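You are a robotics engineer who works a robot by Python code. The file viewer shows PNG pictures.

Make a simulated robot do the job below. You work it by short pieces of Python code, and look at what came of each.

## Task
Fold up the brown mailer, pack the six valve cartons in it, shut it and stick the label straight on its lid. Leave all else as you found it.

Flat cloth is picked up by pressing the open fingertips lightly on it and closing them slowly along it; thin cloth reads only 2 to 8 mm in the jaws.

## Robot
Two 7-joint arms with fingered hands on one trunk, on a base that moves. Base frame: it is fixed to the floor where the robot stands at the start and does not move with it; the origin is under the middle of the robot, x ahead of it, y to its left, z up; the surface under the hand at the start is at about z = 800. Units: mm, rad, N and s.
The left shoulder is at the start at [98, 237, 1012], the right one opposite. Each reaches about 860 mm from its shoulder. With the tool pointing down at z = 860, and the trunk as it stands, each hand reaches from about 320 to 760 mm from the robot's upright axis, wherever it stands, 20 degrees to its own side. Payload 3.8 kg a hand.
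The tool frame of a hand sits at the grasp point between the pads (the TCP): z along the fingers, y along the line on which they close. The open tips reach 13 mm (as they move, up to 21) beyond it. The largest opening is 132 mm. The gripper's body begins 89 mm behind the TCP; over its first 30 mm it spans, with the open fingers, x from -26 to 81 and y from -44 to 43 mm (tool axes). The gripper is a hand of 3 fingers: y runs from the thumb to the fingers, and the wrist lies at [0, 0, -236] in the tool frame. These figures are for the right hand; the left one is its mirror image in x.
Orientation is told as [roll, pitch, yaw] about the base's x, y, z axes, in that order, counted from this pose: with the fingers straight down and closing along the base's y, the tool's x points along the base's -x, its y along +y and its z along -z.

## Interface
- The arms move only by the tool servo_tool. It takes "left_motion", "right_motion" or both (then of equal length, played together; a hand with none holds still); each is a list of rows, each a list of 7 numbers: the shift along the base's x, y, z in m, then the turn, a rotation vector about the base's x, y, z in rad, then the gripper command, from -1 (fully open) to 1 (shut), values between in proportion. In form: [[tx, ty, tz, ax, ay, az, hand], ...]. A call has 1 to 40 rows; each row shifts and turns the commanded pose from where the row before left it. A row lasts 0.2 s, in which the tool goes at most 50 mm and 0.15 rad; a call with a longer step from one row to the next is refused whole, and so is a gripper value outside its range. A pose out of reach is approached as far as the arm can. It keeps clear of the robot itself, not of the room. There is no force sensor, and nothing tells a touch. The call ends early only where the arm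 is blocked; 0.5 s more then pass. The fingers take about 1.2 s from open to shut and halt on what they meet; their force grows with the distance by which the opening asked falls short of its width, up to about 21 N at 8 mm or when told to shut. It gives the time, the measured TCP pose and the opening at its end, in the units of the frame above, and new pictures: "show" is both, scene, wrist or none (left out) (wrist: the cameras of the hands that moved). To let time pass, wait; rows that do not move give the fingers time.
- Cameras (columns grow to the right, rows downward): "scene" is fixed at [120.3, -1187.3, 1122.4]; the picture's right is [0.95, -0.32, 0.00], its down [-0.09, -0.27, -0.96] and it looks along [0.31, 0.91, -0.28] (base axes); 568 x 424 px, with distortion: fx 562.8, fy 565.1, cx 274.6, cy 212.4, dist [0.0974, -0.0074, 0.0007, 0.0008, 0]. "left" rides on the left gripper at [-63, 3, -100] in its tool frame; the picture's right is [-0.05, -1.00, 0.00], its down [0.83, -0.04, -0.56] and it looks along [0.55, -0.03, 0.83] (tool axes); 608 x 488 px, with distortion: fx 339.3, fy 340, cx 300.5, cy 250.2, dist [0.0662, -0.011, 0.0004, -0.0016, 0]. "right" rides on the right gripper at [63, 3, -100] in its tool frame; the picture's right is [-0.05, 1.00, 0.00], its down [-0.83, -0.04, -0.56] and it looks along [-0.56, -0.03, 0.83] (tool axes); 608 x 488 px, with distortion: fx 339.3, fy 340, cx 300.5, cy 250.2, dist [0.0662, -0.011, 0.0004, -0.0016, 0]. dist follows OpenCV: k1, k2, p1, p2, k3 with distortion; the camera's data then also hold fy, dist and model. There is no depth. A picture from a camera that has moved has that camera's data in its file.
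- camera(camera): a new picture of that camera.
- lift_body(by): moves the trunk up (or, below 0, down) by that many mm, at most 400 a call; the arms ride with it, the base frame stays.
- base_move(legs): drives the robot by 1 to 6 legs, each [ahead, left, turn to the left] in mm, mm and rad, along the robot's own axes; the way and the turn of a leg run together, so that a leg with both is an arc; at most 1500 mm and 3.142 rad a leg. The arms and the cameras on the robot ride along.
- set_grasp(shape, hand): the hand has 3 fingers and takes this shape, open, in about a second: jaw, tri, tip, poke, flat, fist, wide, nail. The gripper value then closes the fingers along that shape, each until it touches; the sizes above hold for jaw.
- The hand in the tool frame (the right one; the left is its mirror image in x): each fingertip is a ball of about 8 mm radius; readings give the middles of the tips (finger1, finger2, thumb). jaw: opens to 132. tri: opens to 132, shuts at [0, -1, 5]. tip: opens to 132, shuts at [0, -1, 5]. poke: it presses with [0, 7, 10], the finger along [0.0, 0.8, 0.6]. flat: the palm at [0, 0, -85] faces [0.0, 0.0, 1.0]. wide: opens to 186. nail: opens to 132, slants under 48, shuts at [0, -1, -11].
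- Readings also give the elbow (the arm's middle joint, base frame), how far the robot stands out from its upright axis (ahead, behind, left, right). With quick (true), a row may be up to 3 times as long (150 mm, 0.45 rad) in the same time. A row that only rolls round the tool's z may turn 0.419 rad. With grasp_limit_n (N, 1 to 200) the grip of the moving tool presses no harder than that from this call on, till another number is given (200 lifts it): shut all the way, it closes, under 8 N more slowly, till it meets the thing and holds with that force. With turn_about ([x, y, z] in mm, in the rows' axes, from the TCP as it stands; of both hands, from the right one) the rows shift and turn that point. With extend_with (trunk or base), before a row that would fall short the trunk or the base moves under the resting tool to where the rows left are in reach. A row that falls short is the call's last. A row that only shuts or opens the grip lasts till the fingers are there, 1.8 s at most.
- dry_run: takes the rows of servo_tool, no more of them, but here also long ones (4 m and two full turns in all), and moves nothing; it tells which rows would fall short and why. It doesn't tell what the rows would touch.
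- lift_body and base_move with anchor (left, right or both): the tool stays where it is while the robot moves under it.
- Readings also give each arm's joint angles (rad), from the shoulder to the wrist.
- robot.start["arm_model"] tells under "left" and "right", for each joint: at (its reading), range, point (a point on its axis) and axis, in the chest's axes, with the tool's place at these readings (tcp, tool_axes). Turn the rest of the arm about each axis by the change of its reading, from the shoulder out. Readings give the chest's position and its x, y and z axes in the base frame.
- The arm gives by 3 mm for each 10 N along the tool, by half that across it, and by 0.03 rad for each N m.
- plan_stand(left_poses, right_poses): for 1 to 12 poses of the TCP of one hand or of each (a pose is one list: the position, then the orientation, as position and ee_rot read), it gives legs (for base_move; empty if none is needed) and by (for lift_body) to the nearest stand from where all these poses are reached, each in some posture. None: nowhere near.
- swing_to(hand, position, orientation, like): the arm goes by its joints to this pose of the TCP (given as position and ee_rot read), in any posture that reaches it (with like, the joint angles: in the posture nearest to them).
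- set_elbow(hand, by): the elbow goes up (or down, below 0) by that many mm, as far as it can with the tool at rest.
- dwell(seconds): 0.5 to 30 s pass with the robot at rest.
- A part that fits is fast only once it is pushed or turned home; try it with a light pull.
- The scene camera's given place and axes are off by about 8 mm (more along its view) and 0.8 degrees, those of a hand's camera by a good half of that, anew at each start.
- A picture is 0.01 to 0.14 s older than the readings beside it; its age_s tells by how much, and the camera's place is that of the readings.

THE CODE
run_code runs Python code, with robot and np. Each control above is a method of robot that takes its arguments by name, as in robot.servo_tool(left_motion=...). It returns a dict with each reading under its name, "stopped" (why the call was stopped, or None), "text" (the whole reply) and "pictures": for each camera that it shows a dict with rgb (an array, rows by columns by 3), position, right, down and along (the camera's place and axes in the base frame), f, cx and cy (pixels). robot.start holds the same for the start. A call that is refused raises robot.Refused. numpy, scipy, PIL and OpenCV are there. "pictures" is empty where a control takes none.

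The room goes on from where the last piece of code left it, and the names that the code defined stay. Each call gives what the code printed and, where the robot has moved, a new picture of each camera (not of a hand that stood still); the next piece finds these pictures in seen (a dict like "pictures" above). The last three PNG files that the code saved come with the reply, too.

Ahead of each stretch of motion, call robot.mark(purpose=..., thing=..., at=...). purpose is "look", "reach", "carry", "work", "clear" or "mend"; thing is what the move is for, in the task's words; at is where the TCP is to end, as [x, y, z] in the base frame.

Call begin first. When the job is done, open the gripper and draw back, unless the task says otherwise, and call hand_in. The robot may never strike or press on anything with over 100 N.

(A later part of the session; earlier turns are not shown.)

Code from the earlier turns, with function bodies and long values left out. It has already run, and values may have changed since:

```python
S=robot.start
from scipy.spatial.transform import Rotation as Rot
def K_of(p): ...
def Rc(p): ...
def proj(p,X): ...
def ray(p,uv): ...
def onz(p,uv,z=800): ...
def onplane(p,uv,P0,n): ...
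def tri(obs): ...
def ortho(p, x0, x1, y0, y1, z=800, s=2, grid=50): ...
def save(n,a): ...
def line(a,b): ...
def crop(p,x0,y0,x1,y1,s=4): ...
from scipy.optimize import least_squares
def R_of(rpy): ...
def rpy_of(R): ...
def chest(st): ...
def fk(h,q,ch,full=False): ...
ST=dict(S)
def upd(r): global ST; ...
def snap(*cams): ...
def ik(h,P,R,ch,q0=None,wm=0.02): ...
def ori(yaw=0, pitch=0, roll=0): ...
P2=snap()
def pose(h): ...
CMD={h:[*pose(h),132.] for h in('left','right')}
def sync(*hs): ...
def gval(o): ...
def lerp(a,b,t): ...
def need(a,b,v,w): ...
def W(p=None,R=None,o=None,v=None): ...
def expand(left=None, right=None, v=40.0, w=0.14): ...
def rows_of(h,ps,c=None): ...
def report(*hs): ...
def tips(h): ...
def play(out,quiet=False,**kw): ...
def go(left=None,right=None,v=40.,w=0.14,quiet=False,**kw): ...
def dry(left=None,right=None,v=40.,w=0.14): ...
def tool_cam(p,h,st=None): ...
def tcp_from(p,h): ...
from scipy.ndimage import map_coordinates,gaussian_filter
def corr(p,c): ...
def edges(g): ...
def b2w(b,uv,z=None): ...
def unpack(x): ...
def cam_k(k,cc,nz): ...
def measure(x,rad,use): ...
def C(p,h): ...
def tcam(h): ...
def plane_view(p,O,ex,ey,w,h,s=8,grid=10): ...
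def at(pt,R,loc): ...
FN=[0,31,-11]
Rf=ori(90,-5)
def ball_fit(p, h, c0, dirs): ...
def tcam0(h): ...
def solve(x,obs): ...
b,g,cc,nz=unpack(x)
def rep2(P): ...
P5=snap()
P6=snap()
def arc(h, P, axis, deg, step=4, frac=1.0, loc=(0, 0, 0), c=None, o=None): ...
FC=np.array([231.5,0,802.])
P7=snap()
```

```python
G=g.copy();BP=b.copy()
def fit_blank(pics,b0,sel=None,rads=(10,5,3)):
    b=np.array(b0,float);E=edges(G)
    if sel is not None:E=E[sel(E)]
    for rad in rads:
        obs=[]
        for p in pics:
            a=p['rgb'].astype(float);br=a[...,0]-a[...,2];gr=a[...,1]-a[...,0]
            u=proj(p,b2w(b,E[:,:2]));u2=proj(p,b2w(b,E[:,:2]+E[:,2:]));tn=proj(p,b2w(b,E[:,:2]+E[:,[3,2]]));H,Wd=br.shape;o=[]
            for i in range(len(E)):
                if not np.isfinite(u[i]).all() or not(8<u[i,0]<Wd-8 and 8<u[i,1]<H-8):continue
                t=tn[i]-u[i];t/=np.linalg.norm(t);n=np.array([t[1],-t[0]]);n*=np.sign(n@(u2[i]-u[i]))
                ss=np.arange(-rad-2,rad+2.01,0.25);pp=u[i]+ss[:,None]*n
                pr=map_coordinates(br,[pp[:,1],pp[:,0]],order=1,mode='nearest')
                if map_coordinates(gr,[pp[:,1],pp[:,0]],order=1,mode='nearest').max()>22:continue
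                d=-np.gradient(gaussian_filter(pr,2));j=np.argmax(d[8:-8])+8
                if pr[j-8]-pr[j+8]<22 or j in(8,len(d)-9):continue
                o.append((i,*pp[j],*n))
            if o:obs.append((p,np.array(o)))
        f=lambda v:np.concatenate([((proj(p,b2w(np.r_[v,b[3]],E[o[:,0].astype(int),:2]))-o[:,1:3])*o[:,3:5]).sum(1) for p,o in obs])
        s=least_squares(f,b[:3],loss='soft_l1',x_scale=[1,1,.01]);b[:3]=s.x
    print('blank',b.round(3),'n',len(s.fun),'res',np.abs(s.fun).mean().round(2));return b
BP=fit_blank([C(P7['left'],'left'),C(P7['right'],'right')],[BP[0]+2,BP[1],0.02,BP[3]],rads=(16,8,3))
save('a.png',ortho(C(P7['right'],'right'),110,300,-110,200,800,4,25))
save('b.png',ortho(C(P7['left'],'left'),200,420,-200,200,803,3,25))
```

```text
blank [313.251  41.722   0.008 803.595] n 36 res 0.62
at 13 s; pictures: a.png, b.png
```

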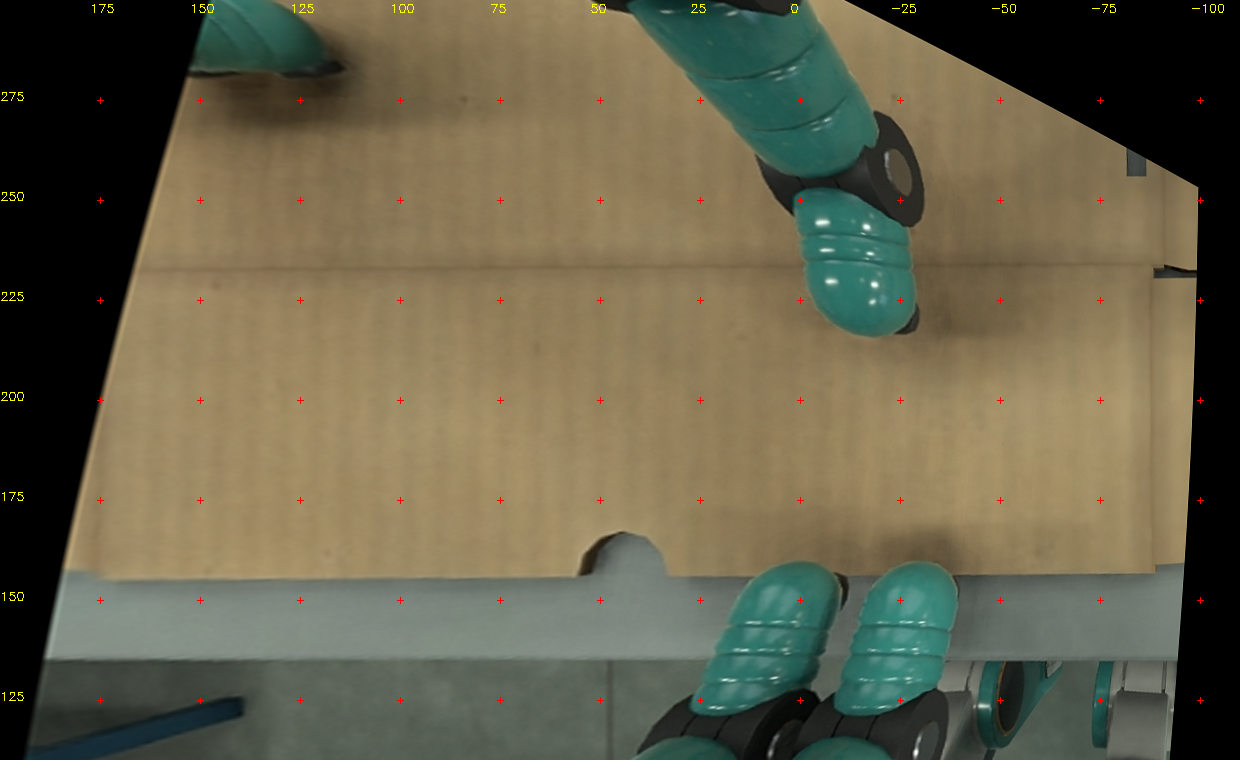

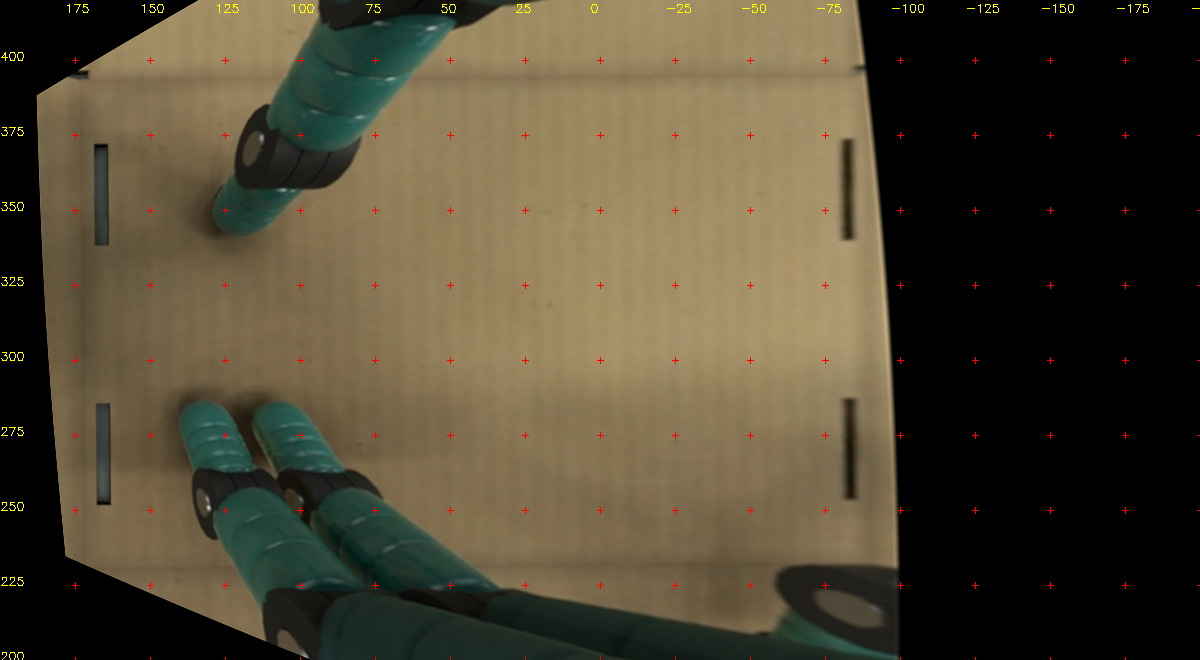

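```python
Rf=ori(90,-28)
robot.mark(purpose='mend',thing='brown mailer',at=[358,112,812])
L=[W([318,123,830]),W([358,112,832],o=132),W([358,112,822]),W([358,112,812],v=6)]
R_=[W(at([140,-25,830],ori(90,-5),FN),ori(90,-5)),W(at([118,-10,822],Rf,FN),Rf),W(at([118,-10,795],Rf,FN)),W(at([121,-10,788],Rf,FN))]
dry(L,R_)
go(L,R_,v=25)
robot.mark(purpose='work',thing='brown mailer',at=[316,112,812])
go([W([316,112,812],ori(89.6))],v=10)
print(tips('right'))
P8=snap();rep2(P8)
BP=fit_blank([C(P8['left'],'left'),C(P8['right'],'right')],[BP[0]-42,BP[1],0.0,BP[3]],rads=(16,8,3))
save('b.png',crop(P8['scene'],50,130,230,230,7))
```

```text
9 rows: right hand would fall short: row 5, 6 (row 5: the arm would meet the robot's body; short by 4.0 mm and 0.07 rad; the last pose is in reach with the trunk moved by -350.0 mm; with extend_with the robot looks for a place from which the rows are in reach)
left fingertips at the last pose, as now bent (base frame): [[326.0, 124.0, 807.0], [326.0, 100.0, 807.0], [393.0, 112.0, 808.0]]
right fingertips at the last pose, as now bent (base frame): [[122.0, -23.0, 790.0], [122.0, 1.0, 790.0], [175.0, -11.0, 820.0]]
left pos [348.4 112.5 832.5] err [-9.6  0.5 20.5] rot err [-0.1 -0.1 -0.1] open 102.2 tips [[-12.2, 62.1, 6.0], [12.2, 62.2, 6.0], [-0.1, -62.4, 4.0]] 
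    q [1.367, 0.642, -1.166, 1.529, -1.843, 1.531, 1.133] elb [196.7, 371.4, 1088.3] t 14.7
right pos [158.8 -16.5 826.8] err [ 5.3 -6.5 34. ] rot err [ 0.2  9.8 -0.1] open 42.4 tips [[12.1, 30.2, -11.5], [-11.9, 29.7, -10.4], [-0.7, -30.9, -12.2]] 
    q [1.377, 0.641, -1.518, 2.368, 0.836, -1.655, -1.103] elb [195.4, -294.3, 1081.5] t 14.7
left pos [306.  114.1 830.2] err [-10.    2.1  18.2] rot err [ 0.1 -0.2 -0.1] open 131.9 tips [[-12.9, 74.1, 5.0], [12.2, 73.8, 5.1], [-0.2, -74.9, 4.6]] 
    q [1.326, 0.693, -1.175, 1.717, -1.866, 1.546, 1.253] elb [187.0, 387.3, 1082.6] t 16.6
[[126.57578969 -28.57891272 828.13332243]
 [127.48398563  -4.58130944 827.26717173]
 [184.48105394 -16.0183086  847.79932344]]
left cam-derived [306.2 113.7 831.8] err [-9.8  1.7 19.8]
right cam-derived [158.3 -17.  826.1] err [ 4.8 -7.  33.2]
Traceback (most recent call last):
  File "code22", line 12, in <module>
    BP=fit_blank([C(P8['left'],'left'),C(P8['right'],'right')],[BP[0]-42,BP[1],0.0,BP[3]],rads=(16,8,3))
  File "code21", line 22, in fit_blank
    s=least_squares(f,b[:3],loss='soft_l1',x_scale=[1,1,.01]);b[:3]=s.x
  File "code21", line 21, in <lambda>
    f=lambda v:np.concatenate([((proj(p,b2w(np.r_[v,b[3]],E[o[:,0].astype(int),:2]))-o[:,1:3])*o[:,3:5]).sum(1) for p,o in obs])
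               ~~~~~~~~~~~~~~^^^^^^^^^^^^^^^^^^^^^^^^^^^^^^^^^^^^^^^^^^^^^^^^^^^^^^^^^^^^^^^^^^^^^^^^^^^^^^^^^^^^^^^^^^^^^^^^^^^
ValueError: need at least one array to concatenate
at 17 s; pictures: scene, right, left
```

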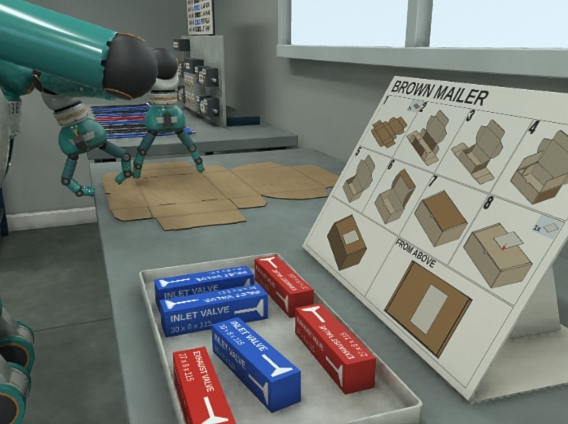

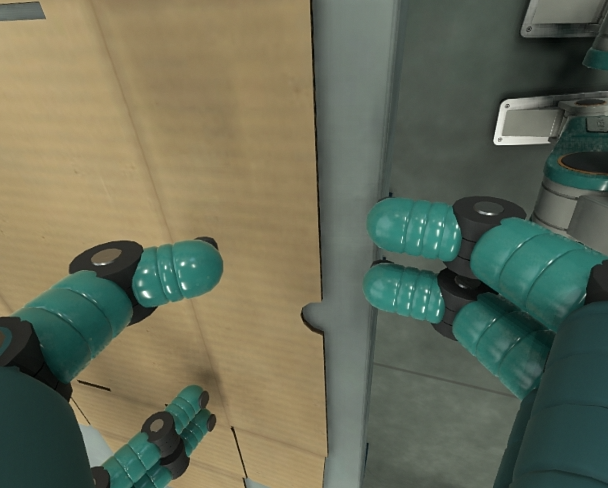

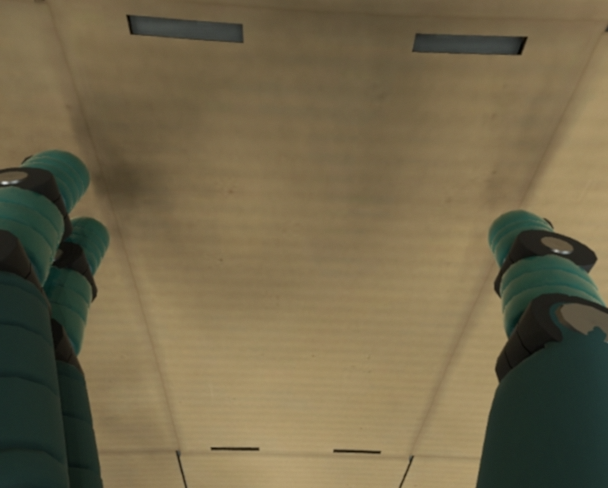

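```python
sync()
def dry_out(out):
    n=len(next(iter(out.values())));txt=[]
    idx=list(range(n)) if n<=40 else sorted(set(np.linspace(0,n-1,40).round().astype(int)))
    r=robot.dry_run(**{h+'_motion':rows_of(h,[out[h][i] for i in idx]) for h in out});return r['text'].split('\n')[0]
def dry(left=None,right=None,v=40.,w=0.14):
    t=dry_out(expand(left,right,v,w));print(t);return t.startswith('every')
class Short(Exception):pass
def play(out,quiet=False,force=False,**kw):
    t=dry_out(out)
    if not t.startswith('every') and not force: raise Short(t)
    n=len(next(iter(out.values())))
    for s in range(0,n,40):
        a={h+'_motion':rows_of(h,out[h][s:s+40]) for h in out}
        r=upd(robot.servo_tool(**a,**kw));globals()['LAST']=r
        for h in out: CMD[h]=list(out[h][s:s+40][-1])
        extra=[l for l in r['text'].split('\n') if l.split(':')[0] not in S]
        if extra: print('NOTE',extra)
        if r.get('stopped') or any('short' in l for l in extra) or max(np.linalg.norm(pose(h)[0]-CMD[h][0]) for h in out)>14:
            report(*out); sync(*out); raise Short('ended early')
    if not quiet: report(*out)
    return True
for yy,R in((-10,ori(90,-28)),(-50,ori(90,-28)),(-70,ori(90,-28)),(-70,ori(90,-24)),(-50,ori(90,-28,15)),(-50,Rot.from_euler('z',25,degrees=True).as_matrix()@ori(90,-28)),(-30,Rot.from_euler('z',40,degrees=True).as_matrix()@ori(90,-28))):
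    print(yy,end=' ');dry(None,[W(at([118,yy,822],R,FN),R),W(at([120,yy,788],R,FN))])
```

```text
-10 right hand would fall short: row 1, 2 (row 1: the arm would meet the robot's body; short by 5.0 mm and 0.087 rad; the last pose is in reach with the trunk moved by -350.0 mm; with extend_with the robot looks for a place from which the rows are in reach)
-50 right hand would fall short: row 1, 2 (row 1: the arm would meet the robot's body; short by 16.0 mm and 0.087 rad; another posture of the arm reaches the last pose; with extend_with the robot looks for a place from which the rows are in reach)
-70 every row is in reach
-70 every row is in reach
-50 right hand would fall short: row 2, 3 (row 2: joint 4 at its end (1 is at the shoulder); short by 4.0 mm and 0.035 rad; another posture of the arm reaches the last pose; with extend_with the robot looks for a place from which the rows are in reach)
-50 right hand would fall short: row 4 (row 4: joint 4 at its end (1 is at the shoulder); short by 5.0 mm and 0.105 rad; another posture of the arm reaches the last pose; with extend_with the robot looks for a place from which the rows are in reach)
-30 every row is in reach
at 17 s; pictures: scene
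```

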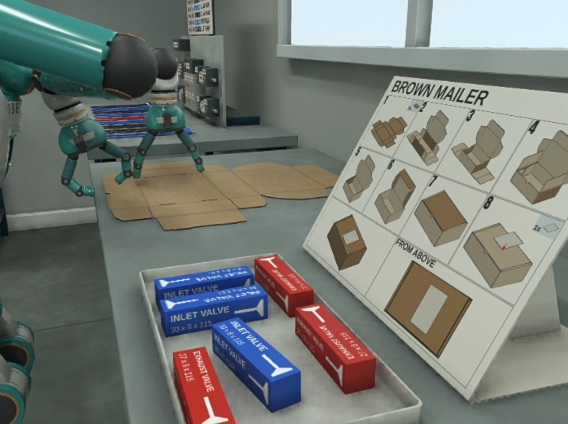

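```python
robot.mark(purpose='mend',thing='brown mailer',at=[358,112,812])
r=upd(robot.base_move(legs=[[-70,0,0]],anchor='both'));print(ST['robot x, y, heading'],ST['chest position']);report();sync()
L=[W([358,112,826],ori(90)),W([358,112,820]),W([358,112,812],v=6)]
R_=[W(at([118,-10,820],Rf,FN),Rf),W(at([118,-10,795],Rf,FN)),W(at([120,-10,788],Rf,FN))]
go(L,R_,v=25)
print(tips('right'),tips('left'))
P8=snap();rep2(P8)
```

```text
[-209.2, 39.1, 0.006] [-210.7, 38.3, 1168.8]
left pos [307.9 115.2 831.7] err [1.9 1.1 1.5] rot err [0.  0.1 0.1] open 131.9 tips [[-12.9, 74.1, 5.0], [12.2, 73.8, 5.1], [-0.2, -74.9, 4.6]] 
    q [1.393, 0.6, -1.166, 1.386, -1.834, 1.515, 1.03] elb [133.6, 357.2, 1091.7] t 18.9
right pos [161.9 -15.4 826.9] err [3.  1.2 0.3] rot err [-0.1 -0.1  0.1] open 42.4 tips [[12.1, 30.2, -11.5], [-11.9, 29.7, -10.4], [-0.7, -30.9, -12.2]] 
    q [1.417, 0.707, -1.473, 2.187, 0.906, -1.508, -1.304] elb [129.6, -307.2, 1106.1] t 18.9
NOTE ["left joints allow a turn about the tool's z of: [3.84, -2.269]", "right joints allow a turn about the tool's z of: [4.363, -3.142]"]
left pos [359.2 112.6 814.4] err [1.2 0.6 2.4] rot err [-0.1  0.1  0.1] open 131.0 tips [[-12.0, 74.8, 4.7], [11.8, 74.1, 3.4], [-0.2, -76.4, 3.8]] 
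    q [1.436, 0.469, -1.175, 1.042, -1.826, 1.463, 0.841] elb [138.8, 310.8, 1090.5] t 21.3
right pos [151.5 -10.2 792.9] err [-1.  -0.2  0.1] rot err [ 0.4  0.3 -0. ] open 42.4 tips [[12.1, 30.2, -11.5], [-11.9, 29.7, -10.4], [-0.7, -30.9, -12.2]] 
    q [1.351, 0.623, -1.611, 2.211, 0.595, -1.576, -1.157] elb [121.2, -288.1, 1067.2] t 21.3
[[119.40406937 -22.24725778 788.9738292 ]
 [120.37686927   1.75658075 788.39989889]
 [173.19947867  -9.6933841  818.05980854]] [[284.37636521 124.50538905 809.83761158]
 [285.10760914 100.70756249 811.16000833]
 [435.59195589 112.88799825 810.44700968]]
left cam-derived [359.2 110.4 814.4] err [ 1.2 -1.6  2.4]
right cam-derived [152.3 -11.4 792.3] err [-0.3 -1.4 -0.6]
at 21 s; pictures: scene, right, left
```

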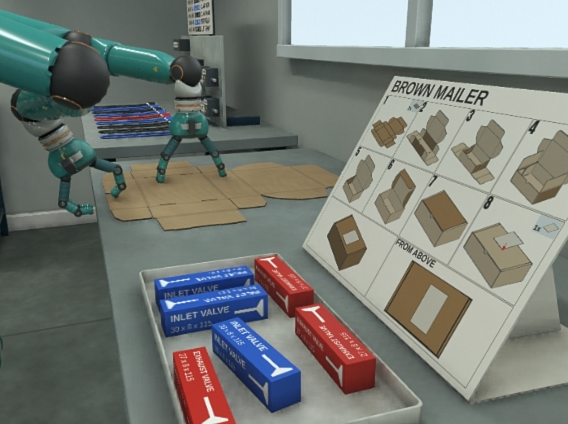

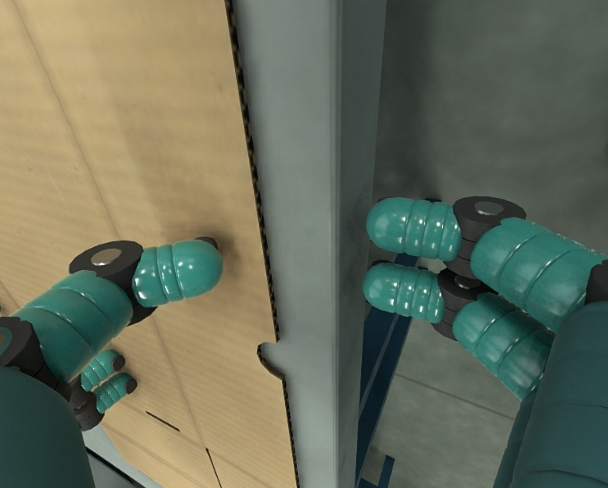

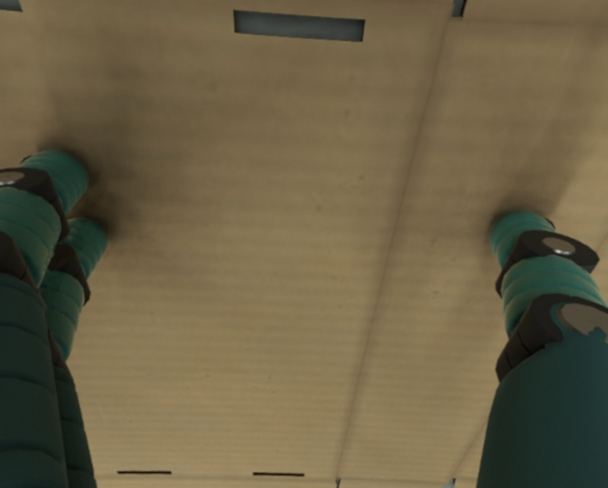

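```python
robot.mark(purpose='work',thing='brown mailer',at=[313,112,811])
go([W([350,112,811]),W([313,112,811],ori(89.6))],v=10)
P9=snap();rep2(P9)
save('b.png',crop(P9['scene'],40,130,230,230,7))
save('a.png',ortho(C(P9['left'],'left'),150,420,-200,200,803,3,25))
```

```text
NOTE ["left joints allow a turn about the tool's z of: [4.014, -2.094]"]
left pos [315.5 111.5 814. ] err [ 2.5 -0.5  3. ] rot err [-0.3  0.2  0.1] open 130.6 tips [[-12.2, 73.2, 5.2], [12.5, 73.9, 5.3], [-0.7, -75.0, 4.5]] 
    q [1.384, 0.567, -1.182, 1.316, -1.841, 1.484, 0.998] elb [131.8, 347.2, 1083.8] t 22.8
left cam-derived [316.1 111.  815.5] err [ 3.1 -1.   4.5]
right cam-derived [152.6 -11.5 792.4] err [ 0.  -1.5 -0.5]
at 23 s; pictures: scene, left, b.png, a.png
```

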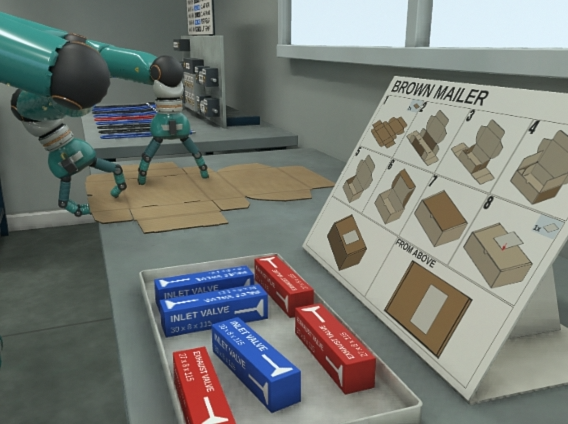

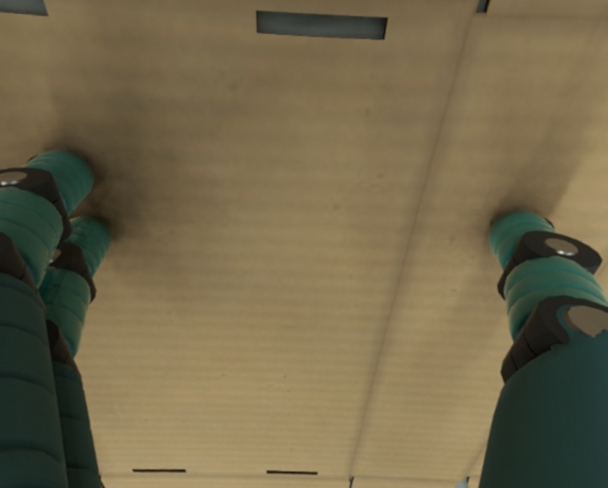

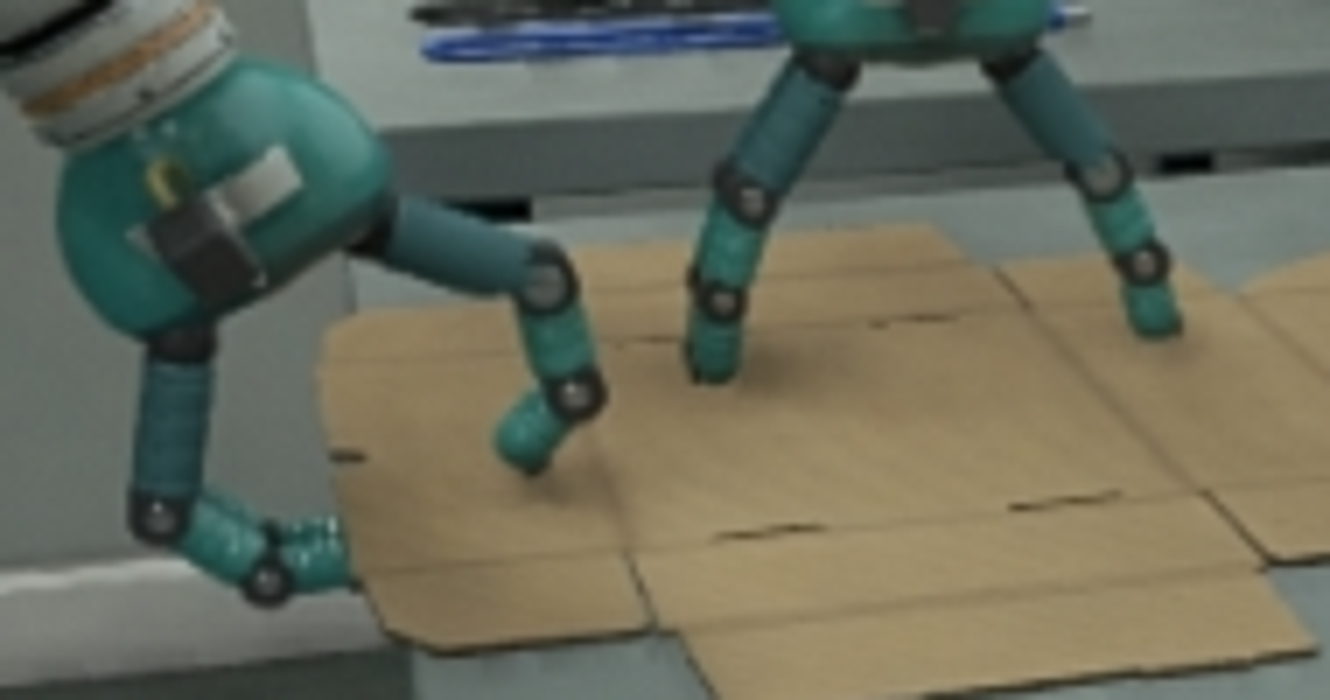

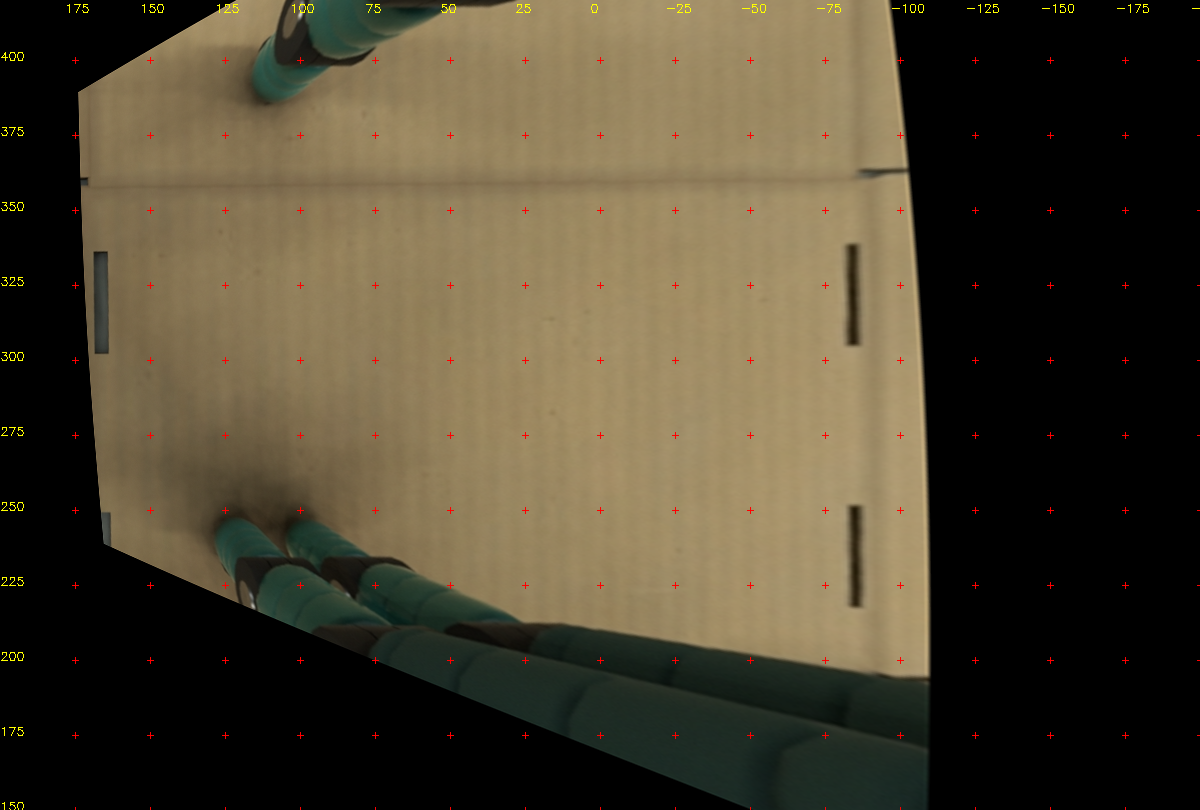

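```python
BP=fit_blank([C(P9['left'],'left')],[278,41,0.008,803.3],rads=(8,4,3))
XF=BP[0]-80.7
def fpt(th,r=60,y=-10,off=9.5):
    a=np.radians(th);return np.array([XF+0.4-r*np.cos(a)-off*np.sin(a),y,801.5+r*np.sin(a)-off*np.cos(a)])
def fw(th,r=60,v=None):
    R=ori(90,np.interp(th,[15,110],[-28,0]));return W(at(fpt(th,r),R,FN),R,None,v)
wp=[W(at([125.5,-10,791],Rf,FN),v=5),W(at([126.5,-10,800],Rf,FN),v=6),W(at([129,-10,809],Rf,FN),v=6),fw(20,63,8)]+[fw(t) for t in range(30,111,10)]
robot.mark(purpose='work',thing='brown mailer front wall',at=wp[-1][0].round().tolist())
go(None,wp,v=12)
P10=snap();rep2(P10)
save('b.png',crop(P10['scene'],40,110,230,230,7))
```

```text
blank [277.291  41.519   0.01  803.3  ] n 24 res 0.41
NOTE ["right joints allow a turn about the tool's z of: [5.061, -1.047]"]
right pos [237.2 -10.4 848.6] err [-2.4 -0.4 -1.5] rot err [ 0.2 -0.1  0.2] open 42.3 tips [[12.1, 27.9, -11.6], [-11.9, 29.7, -10.4], [-0.7, -30.9, -12.2]] 
    q [1.497, 0.679, -1.335, 1.696, 1.407, -1.442, -1.81] elb [138.0, -293.4, 1126.9] t 26.5
left cam-derived [315.3 110.4 815.2] err [ 2.3 -1.6  4.2]
right cam-derived [236.1 -12.  849.7] err [-3.5 -2.  -0.4]
at 27 s; pictures: scene, right, b.png
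```

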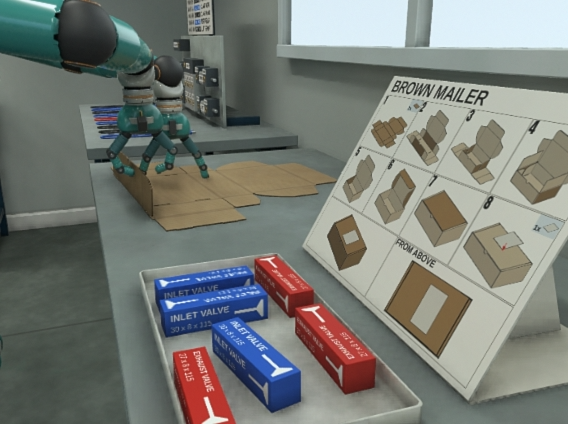

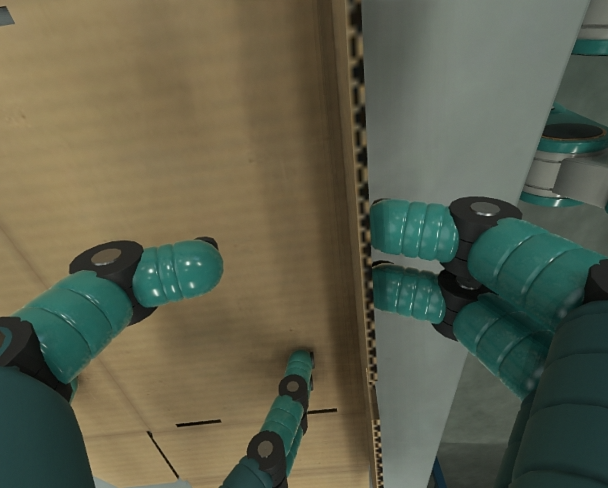

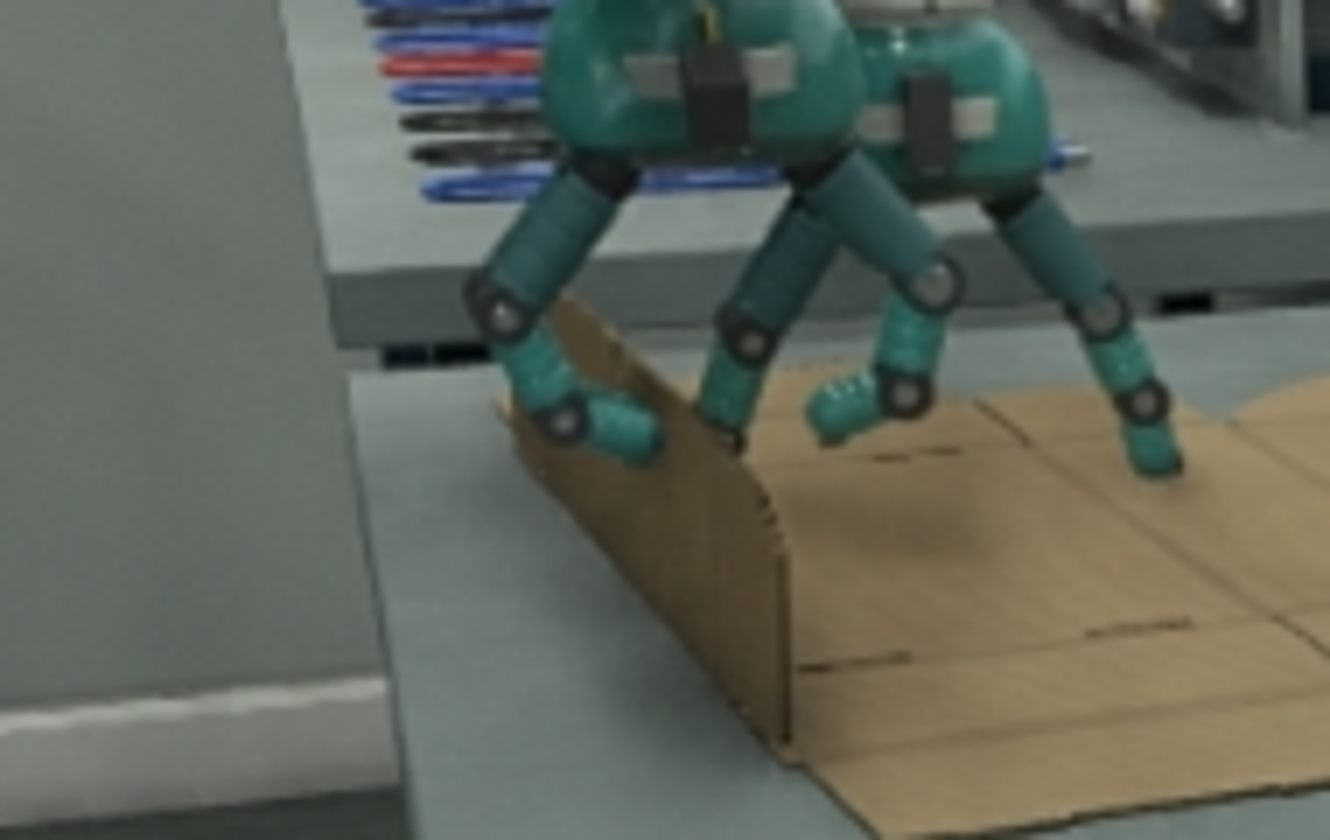

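```python
# scene calibration from the flat blank and fingertips
b0=b.copy()
sp=[((418/4+80-80,0),None)]
def W0(u,v): return b2w(b0,[u,v])
save('a.png',crop(P2['scene'],90,150,350,240,5))
for nm,X in [('iwRn',W0(-76,-286)),('iwRf',W0(76,-286)),('iwLn',W0(-76,286)),('iwLf',W0(76,286))]: print(nm,(proj(P2['scene'],X)-[90,150])*5+2)
BP2=fit_blank([C(P10['left'],'left'),C(P10['right'],'right')],BP+[8,0,0.05,0],sel=lambda E:E[:,0]>-80,rads=(25,12,5,3))
save('b.png',np.hstack([ortho(C(P10['left'],'left'),150,420,-130,200,803,2,25),ortho(C(P10['right'],'right'),150,420,-130,200,803,2,25)]))
save('c.png',P10['left']['rgb'])
print(ST['left_fingertips'])
```

```text
iwRn [364.83352381 435.45271051]
iwRf [785.97200938 391.68251623]
iwLn [213.5031124  102.90673981]
iwLf [499.67920268  84.75350273]
blank [289.318  43.011   0.101 803.3  ] n 26 res 0.78
[[-11.8, 73.5, 5.7], [12.1, 74.7, 4.7], [-0.7, -75.0, 4.5]]
at 27 s; pictures: a.png, b.png, c.png
```

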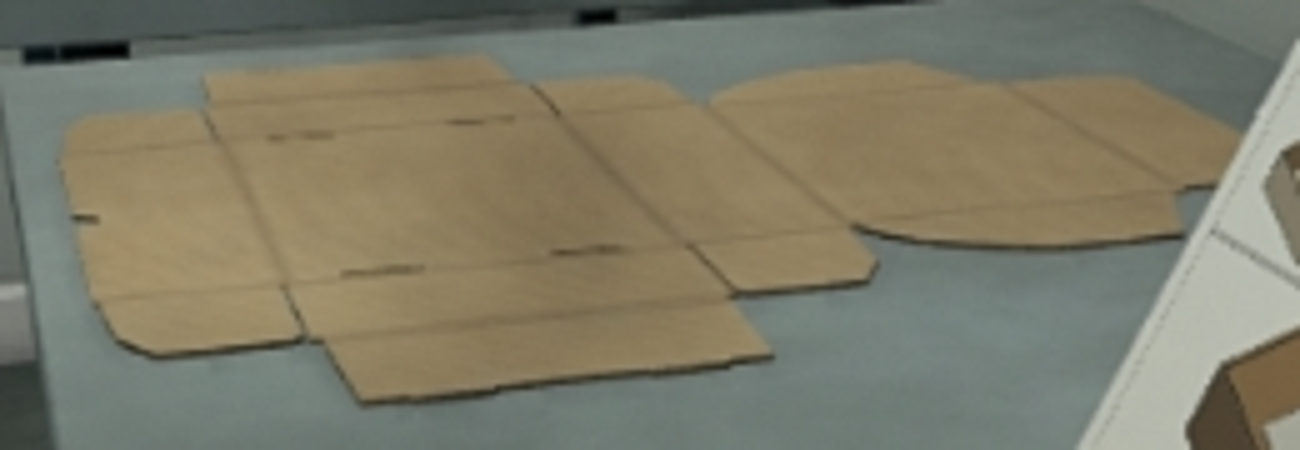

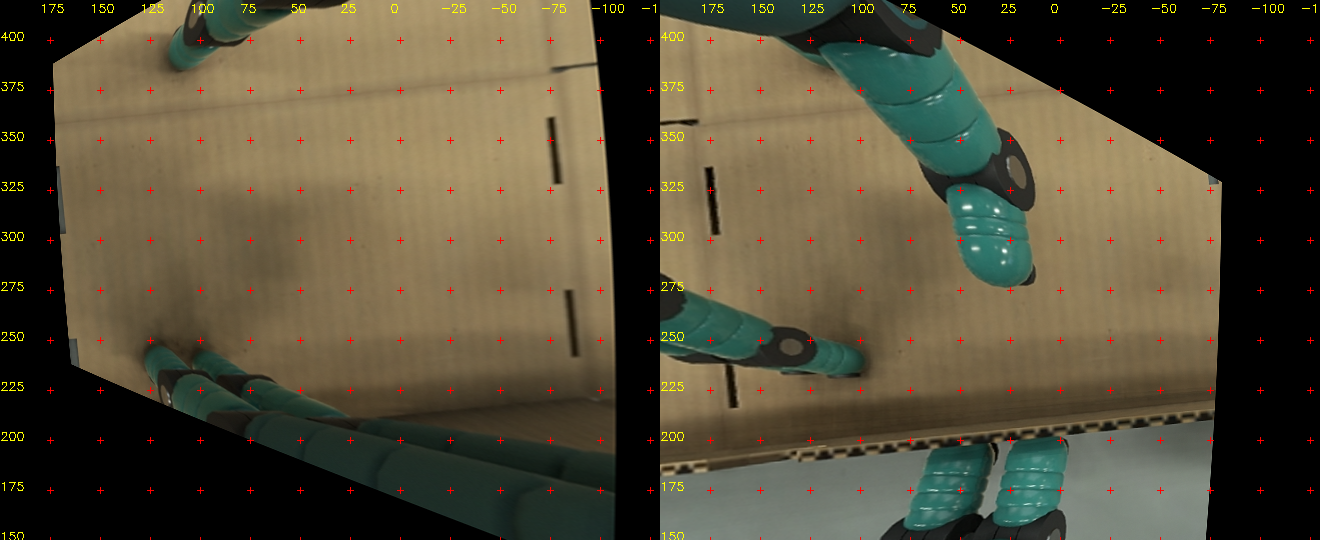

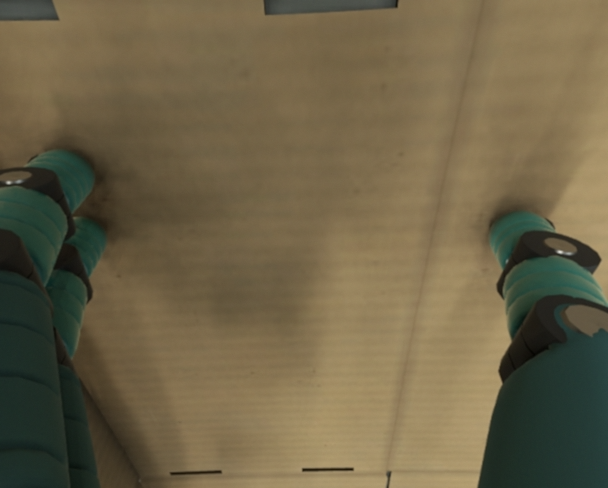

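```python
BP=BP2
robot.mark(purpose='work',thing='brown mailer front wall',at=[204,-10,843])
go([W([314,112,807])],[W(CMD['right'][0]+[-36,0,-7])],v=12)
P11=snap();rep2(P11);print(tips('right'))
save('b.png',crop(P11['scene'],40,110,230,230,7))
```

```text
NOTE ["left joints allow a turn about the tool's z of: [4.014, -2.094]", "right joints allow a turn about the tool's z of: [4.887, -1.222]"]
left pos [317.7 111.6 813.5] err [ 3.7 -0.4  6.5] rot err [-0.1 -0.1  0.2] open 131.8 tips [[-11.5, 75.0, 4.9], [12.4, 76.7, 4.0], [-0.7, -75.0, 4.5]] 
    q [1.384, 0.564, -1.183, 1.311, -1.847, 1.48, 0.998] elb [133.9, 345.1, 1085.2] t 27.8
right pos [204.9 -10.7 842.6] err [ 1.3 -0.7 -0.5] rot err [ 0.3 -0.2  0.1] open 41.9 tips [[12.1, 29.7, -10.8], [-11.9, 28.5, -11.0], [-0.7, -30.9, -12.2]] 
    q [1.471, 0.7, -1.347, 1.824, 1.368, -1.44, -1.705] elb [137.7, -299.1, 1122.2] t 27.8
left cam-derived [317.6 111.  815.8] err [ 3.6 -1.   8.8]
right cam-derived [203.9 -11.6 842.5] err [ 0.3 -1.6 -0.6]
[[175.17170058 -22.89966049 853.20832209]
 [176.34200396   1.10010478 853.55711593]
 [235.75017703 -10.03681917 854.92748022]]
at 28 s; pictures: scene, right, b.png
```

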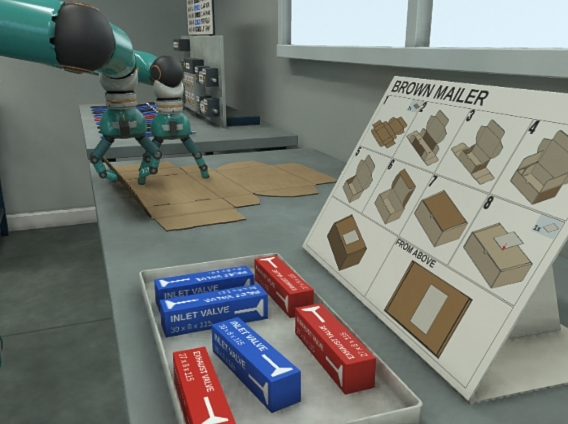

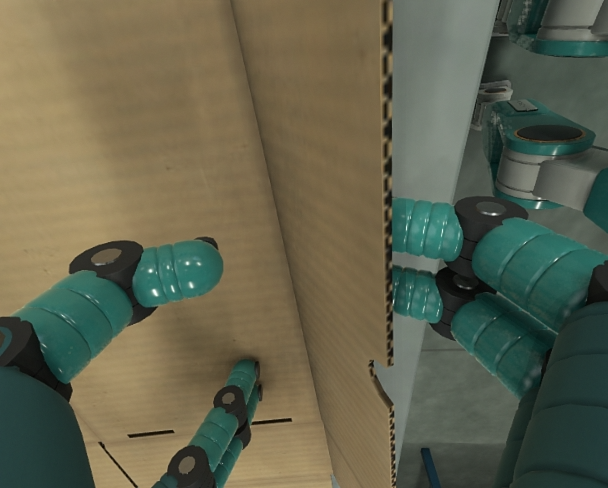

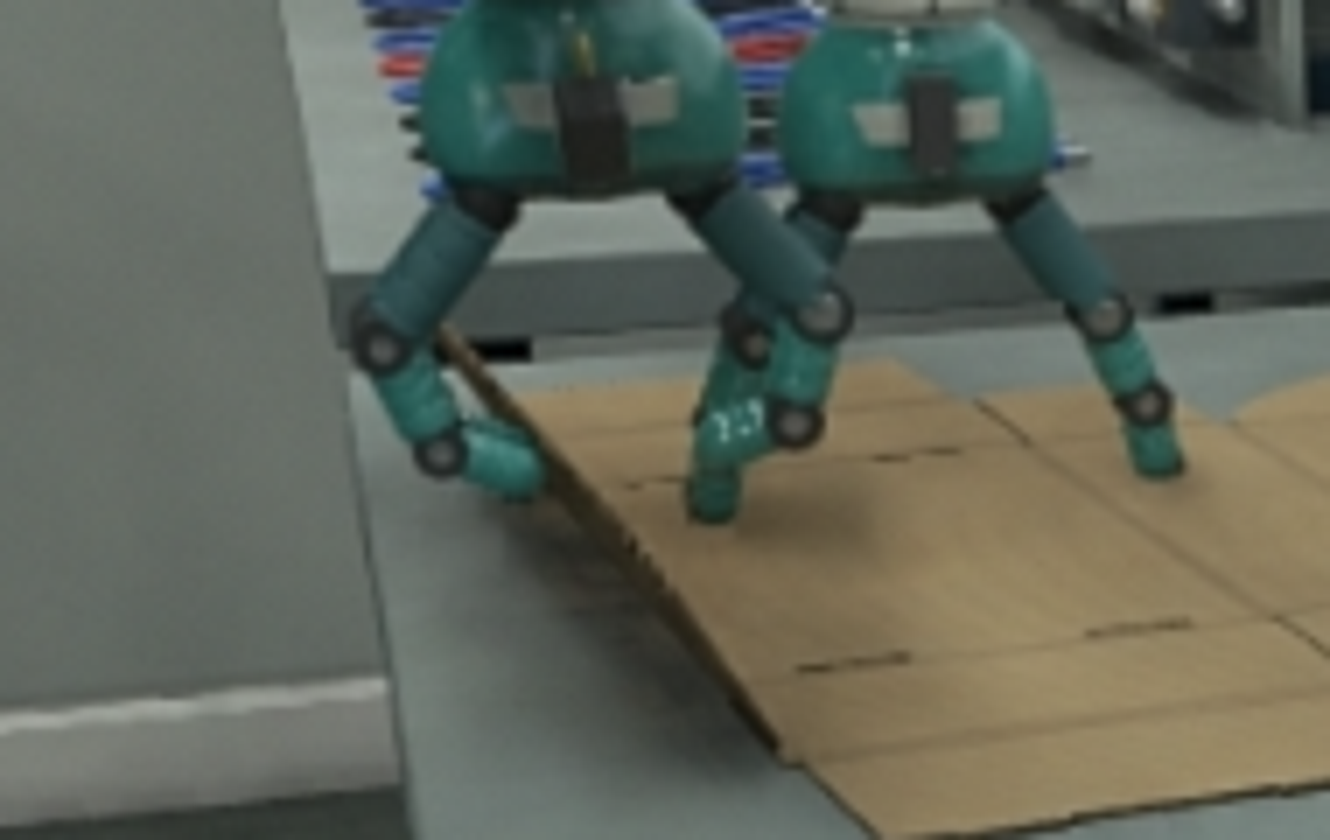

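```python
XF=213.2
R=ori(90,-14)
go(None,[W(at(fpt(45,62),ori(90,-7),FN),ori(90,-7)),W(at(fpt(28,64),R,FN),R)],v=12)
P12=snap();rep2(P12);print(tips('right'))
save('b.png',crop(P12['scene'],40,110,230,230,7))
pk=cam_k('r1',cc,nz);pk2=cam_k('r2',cc,nz)
ex=np.array([np.sin(b0[2]),-np.cos(b0[2]),0]);ey=-np.array([np.cos(b0[2]),np.sin(b0[2]),0])
save('a.png',plane_view(cam_k('r0',cc,nz),b2w(b0,[220,-190]),ex,ey,240,360,4,20))
```

```text
NOTE ["right joints allow a turn about the tool's z of: [5.061, -2.269]"]
right pos [184.6 -10.6 819.7] err [-0.8 -0.6 -0.3] rot err [ 0.2 -0.1  0. ] open 42.6 tips [[12.1, 29.7, -10.8], [-11.7, 29.7, -10.7], [-0.7, -30.9, -12.2]] 
    q [1.443, 0.703, -1.466, 2.049, 1.018, -1.417, -1.424] elb [134.1, -305.3, 1110.3] t 29.3
left cam-derived [317.3 111.2 814.8] err [ 3.3 -0.8  7.8]
right cam-derived [185.  -11.7 820. ] err [-0.4 -1.7  0. ]
[[153.16652302 -22.71927408 822.89370014]
 [153.18602819   1.08092795 822.89191123]
 [211.59858465  -9.97193719 839.06031932]]
at 29 s; pictures: scene, right, b.png, a.png
```

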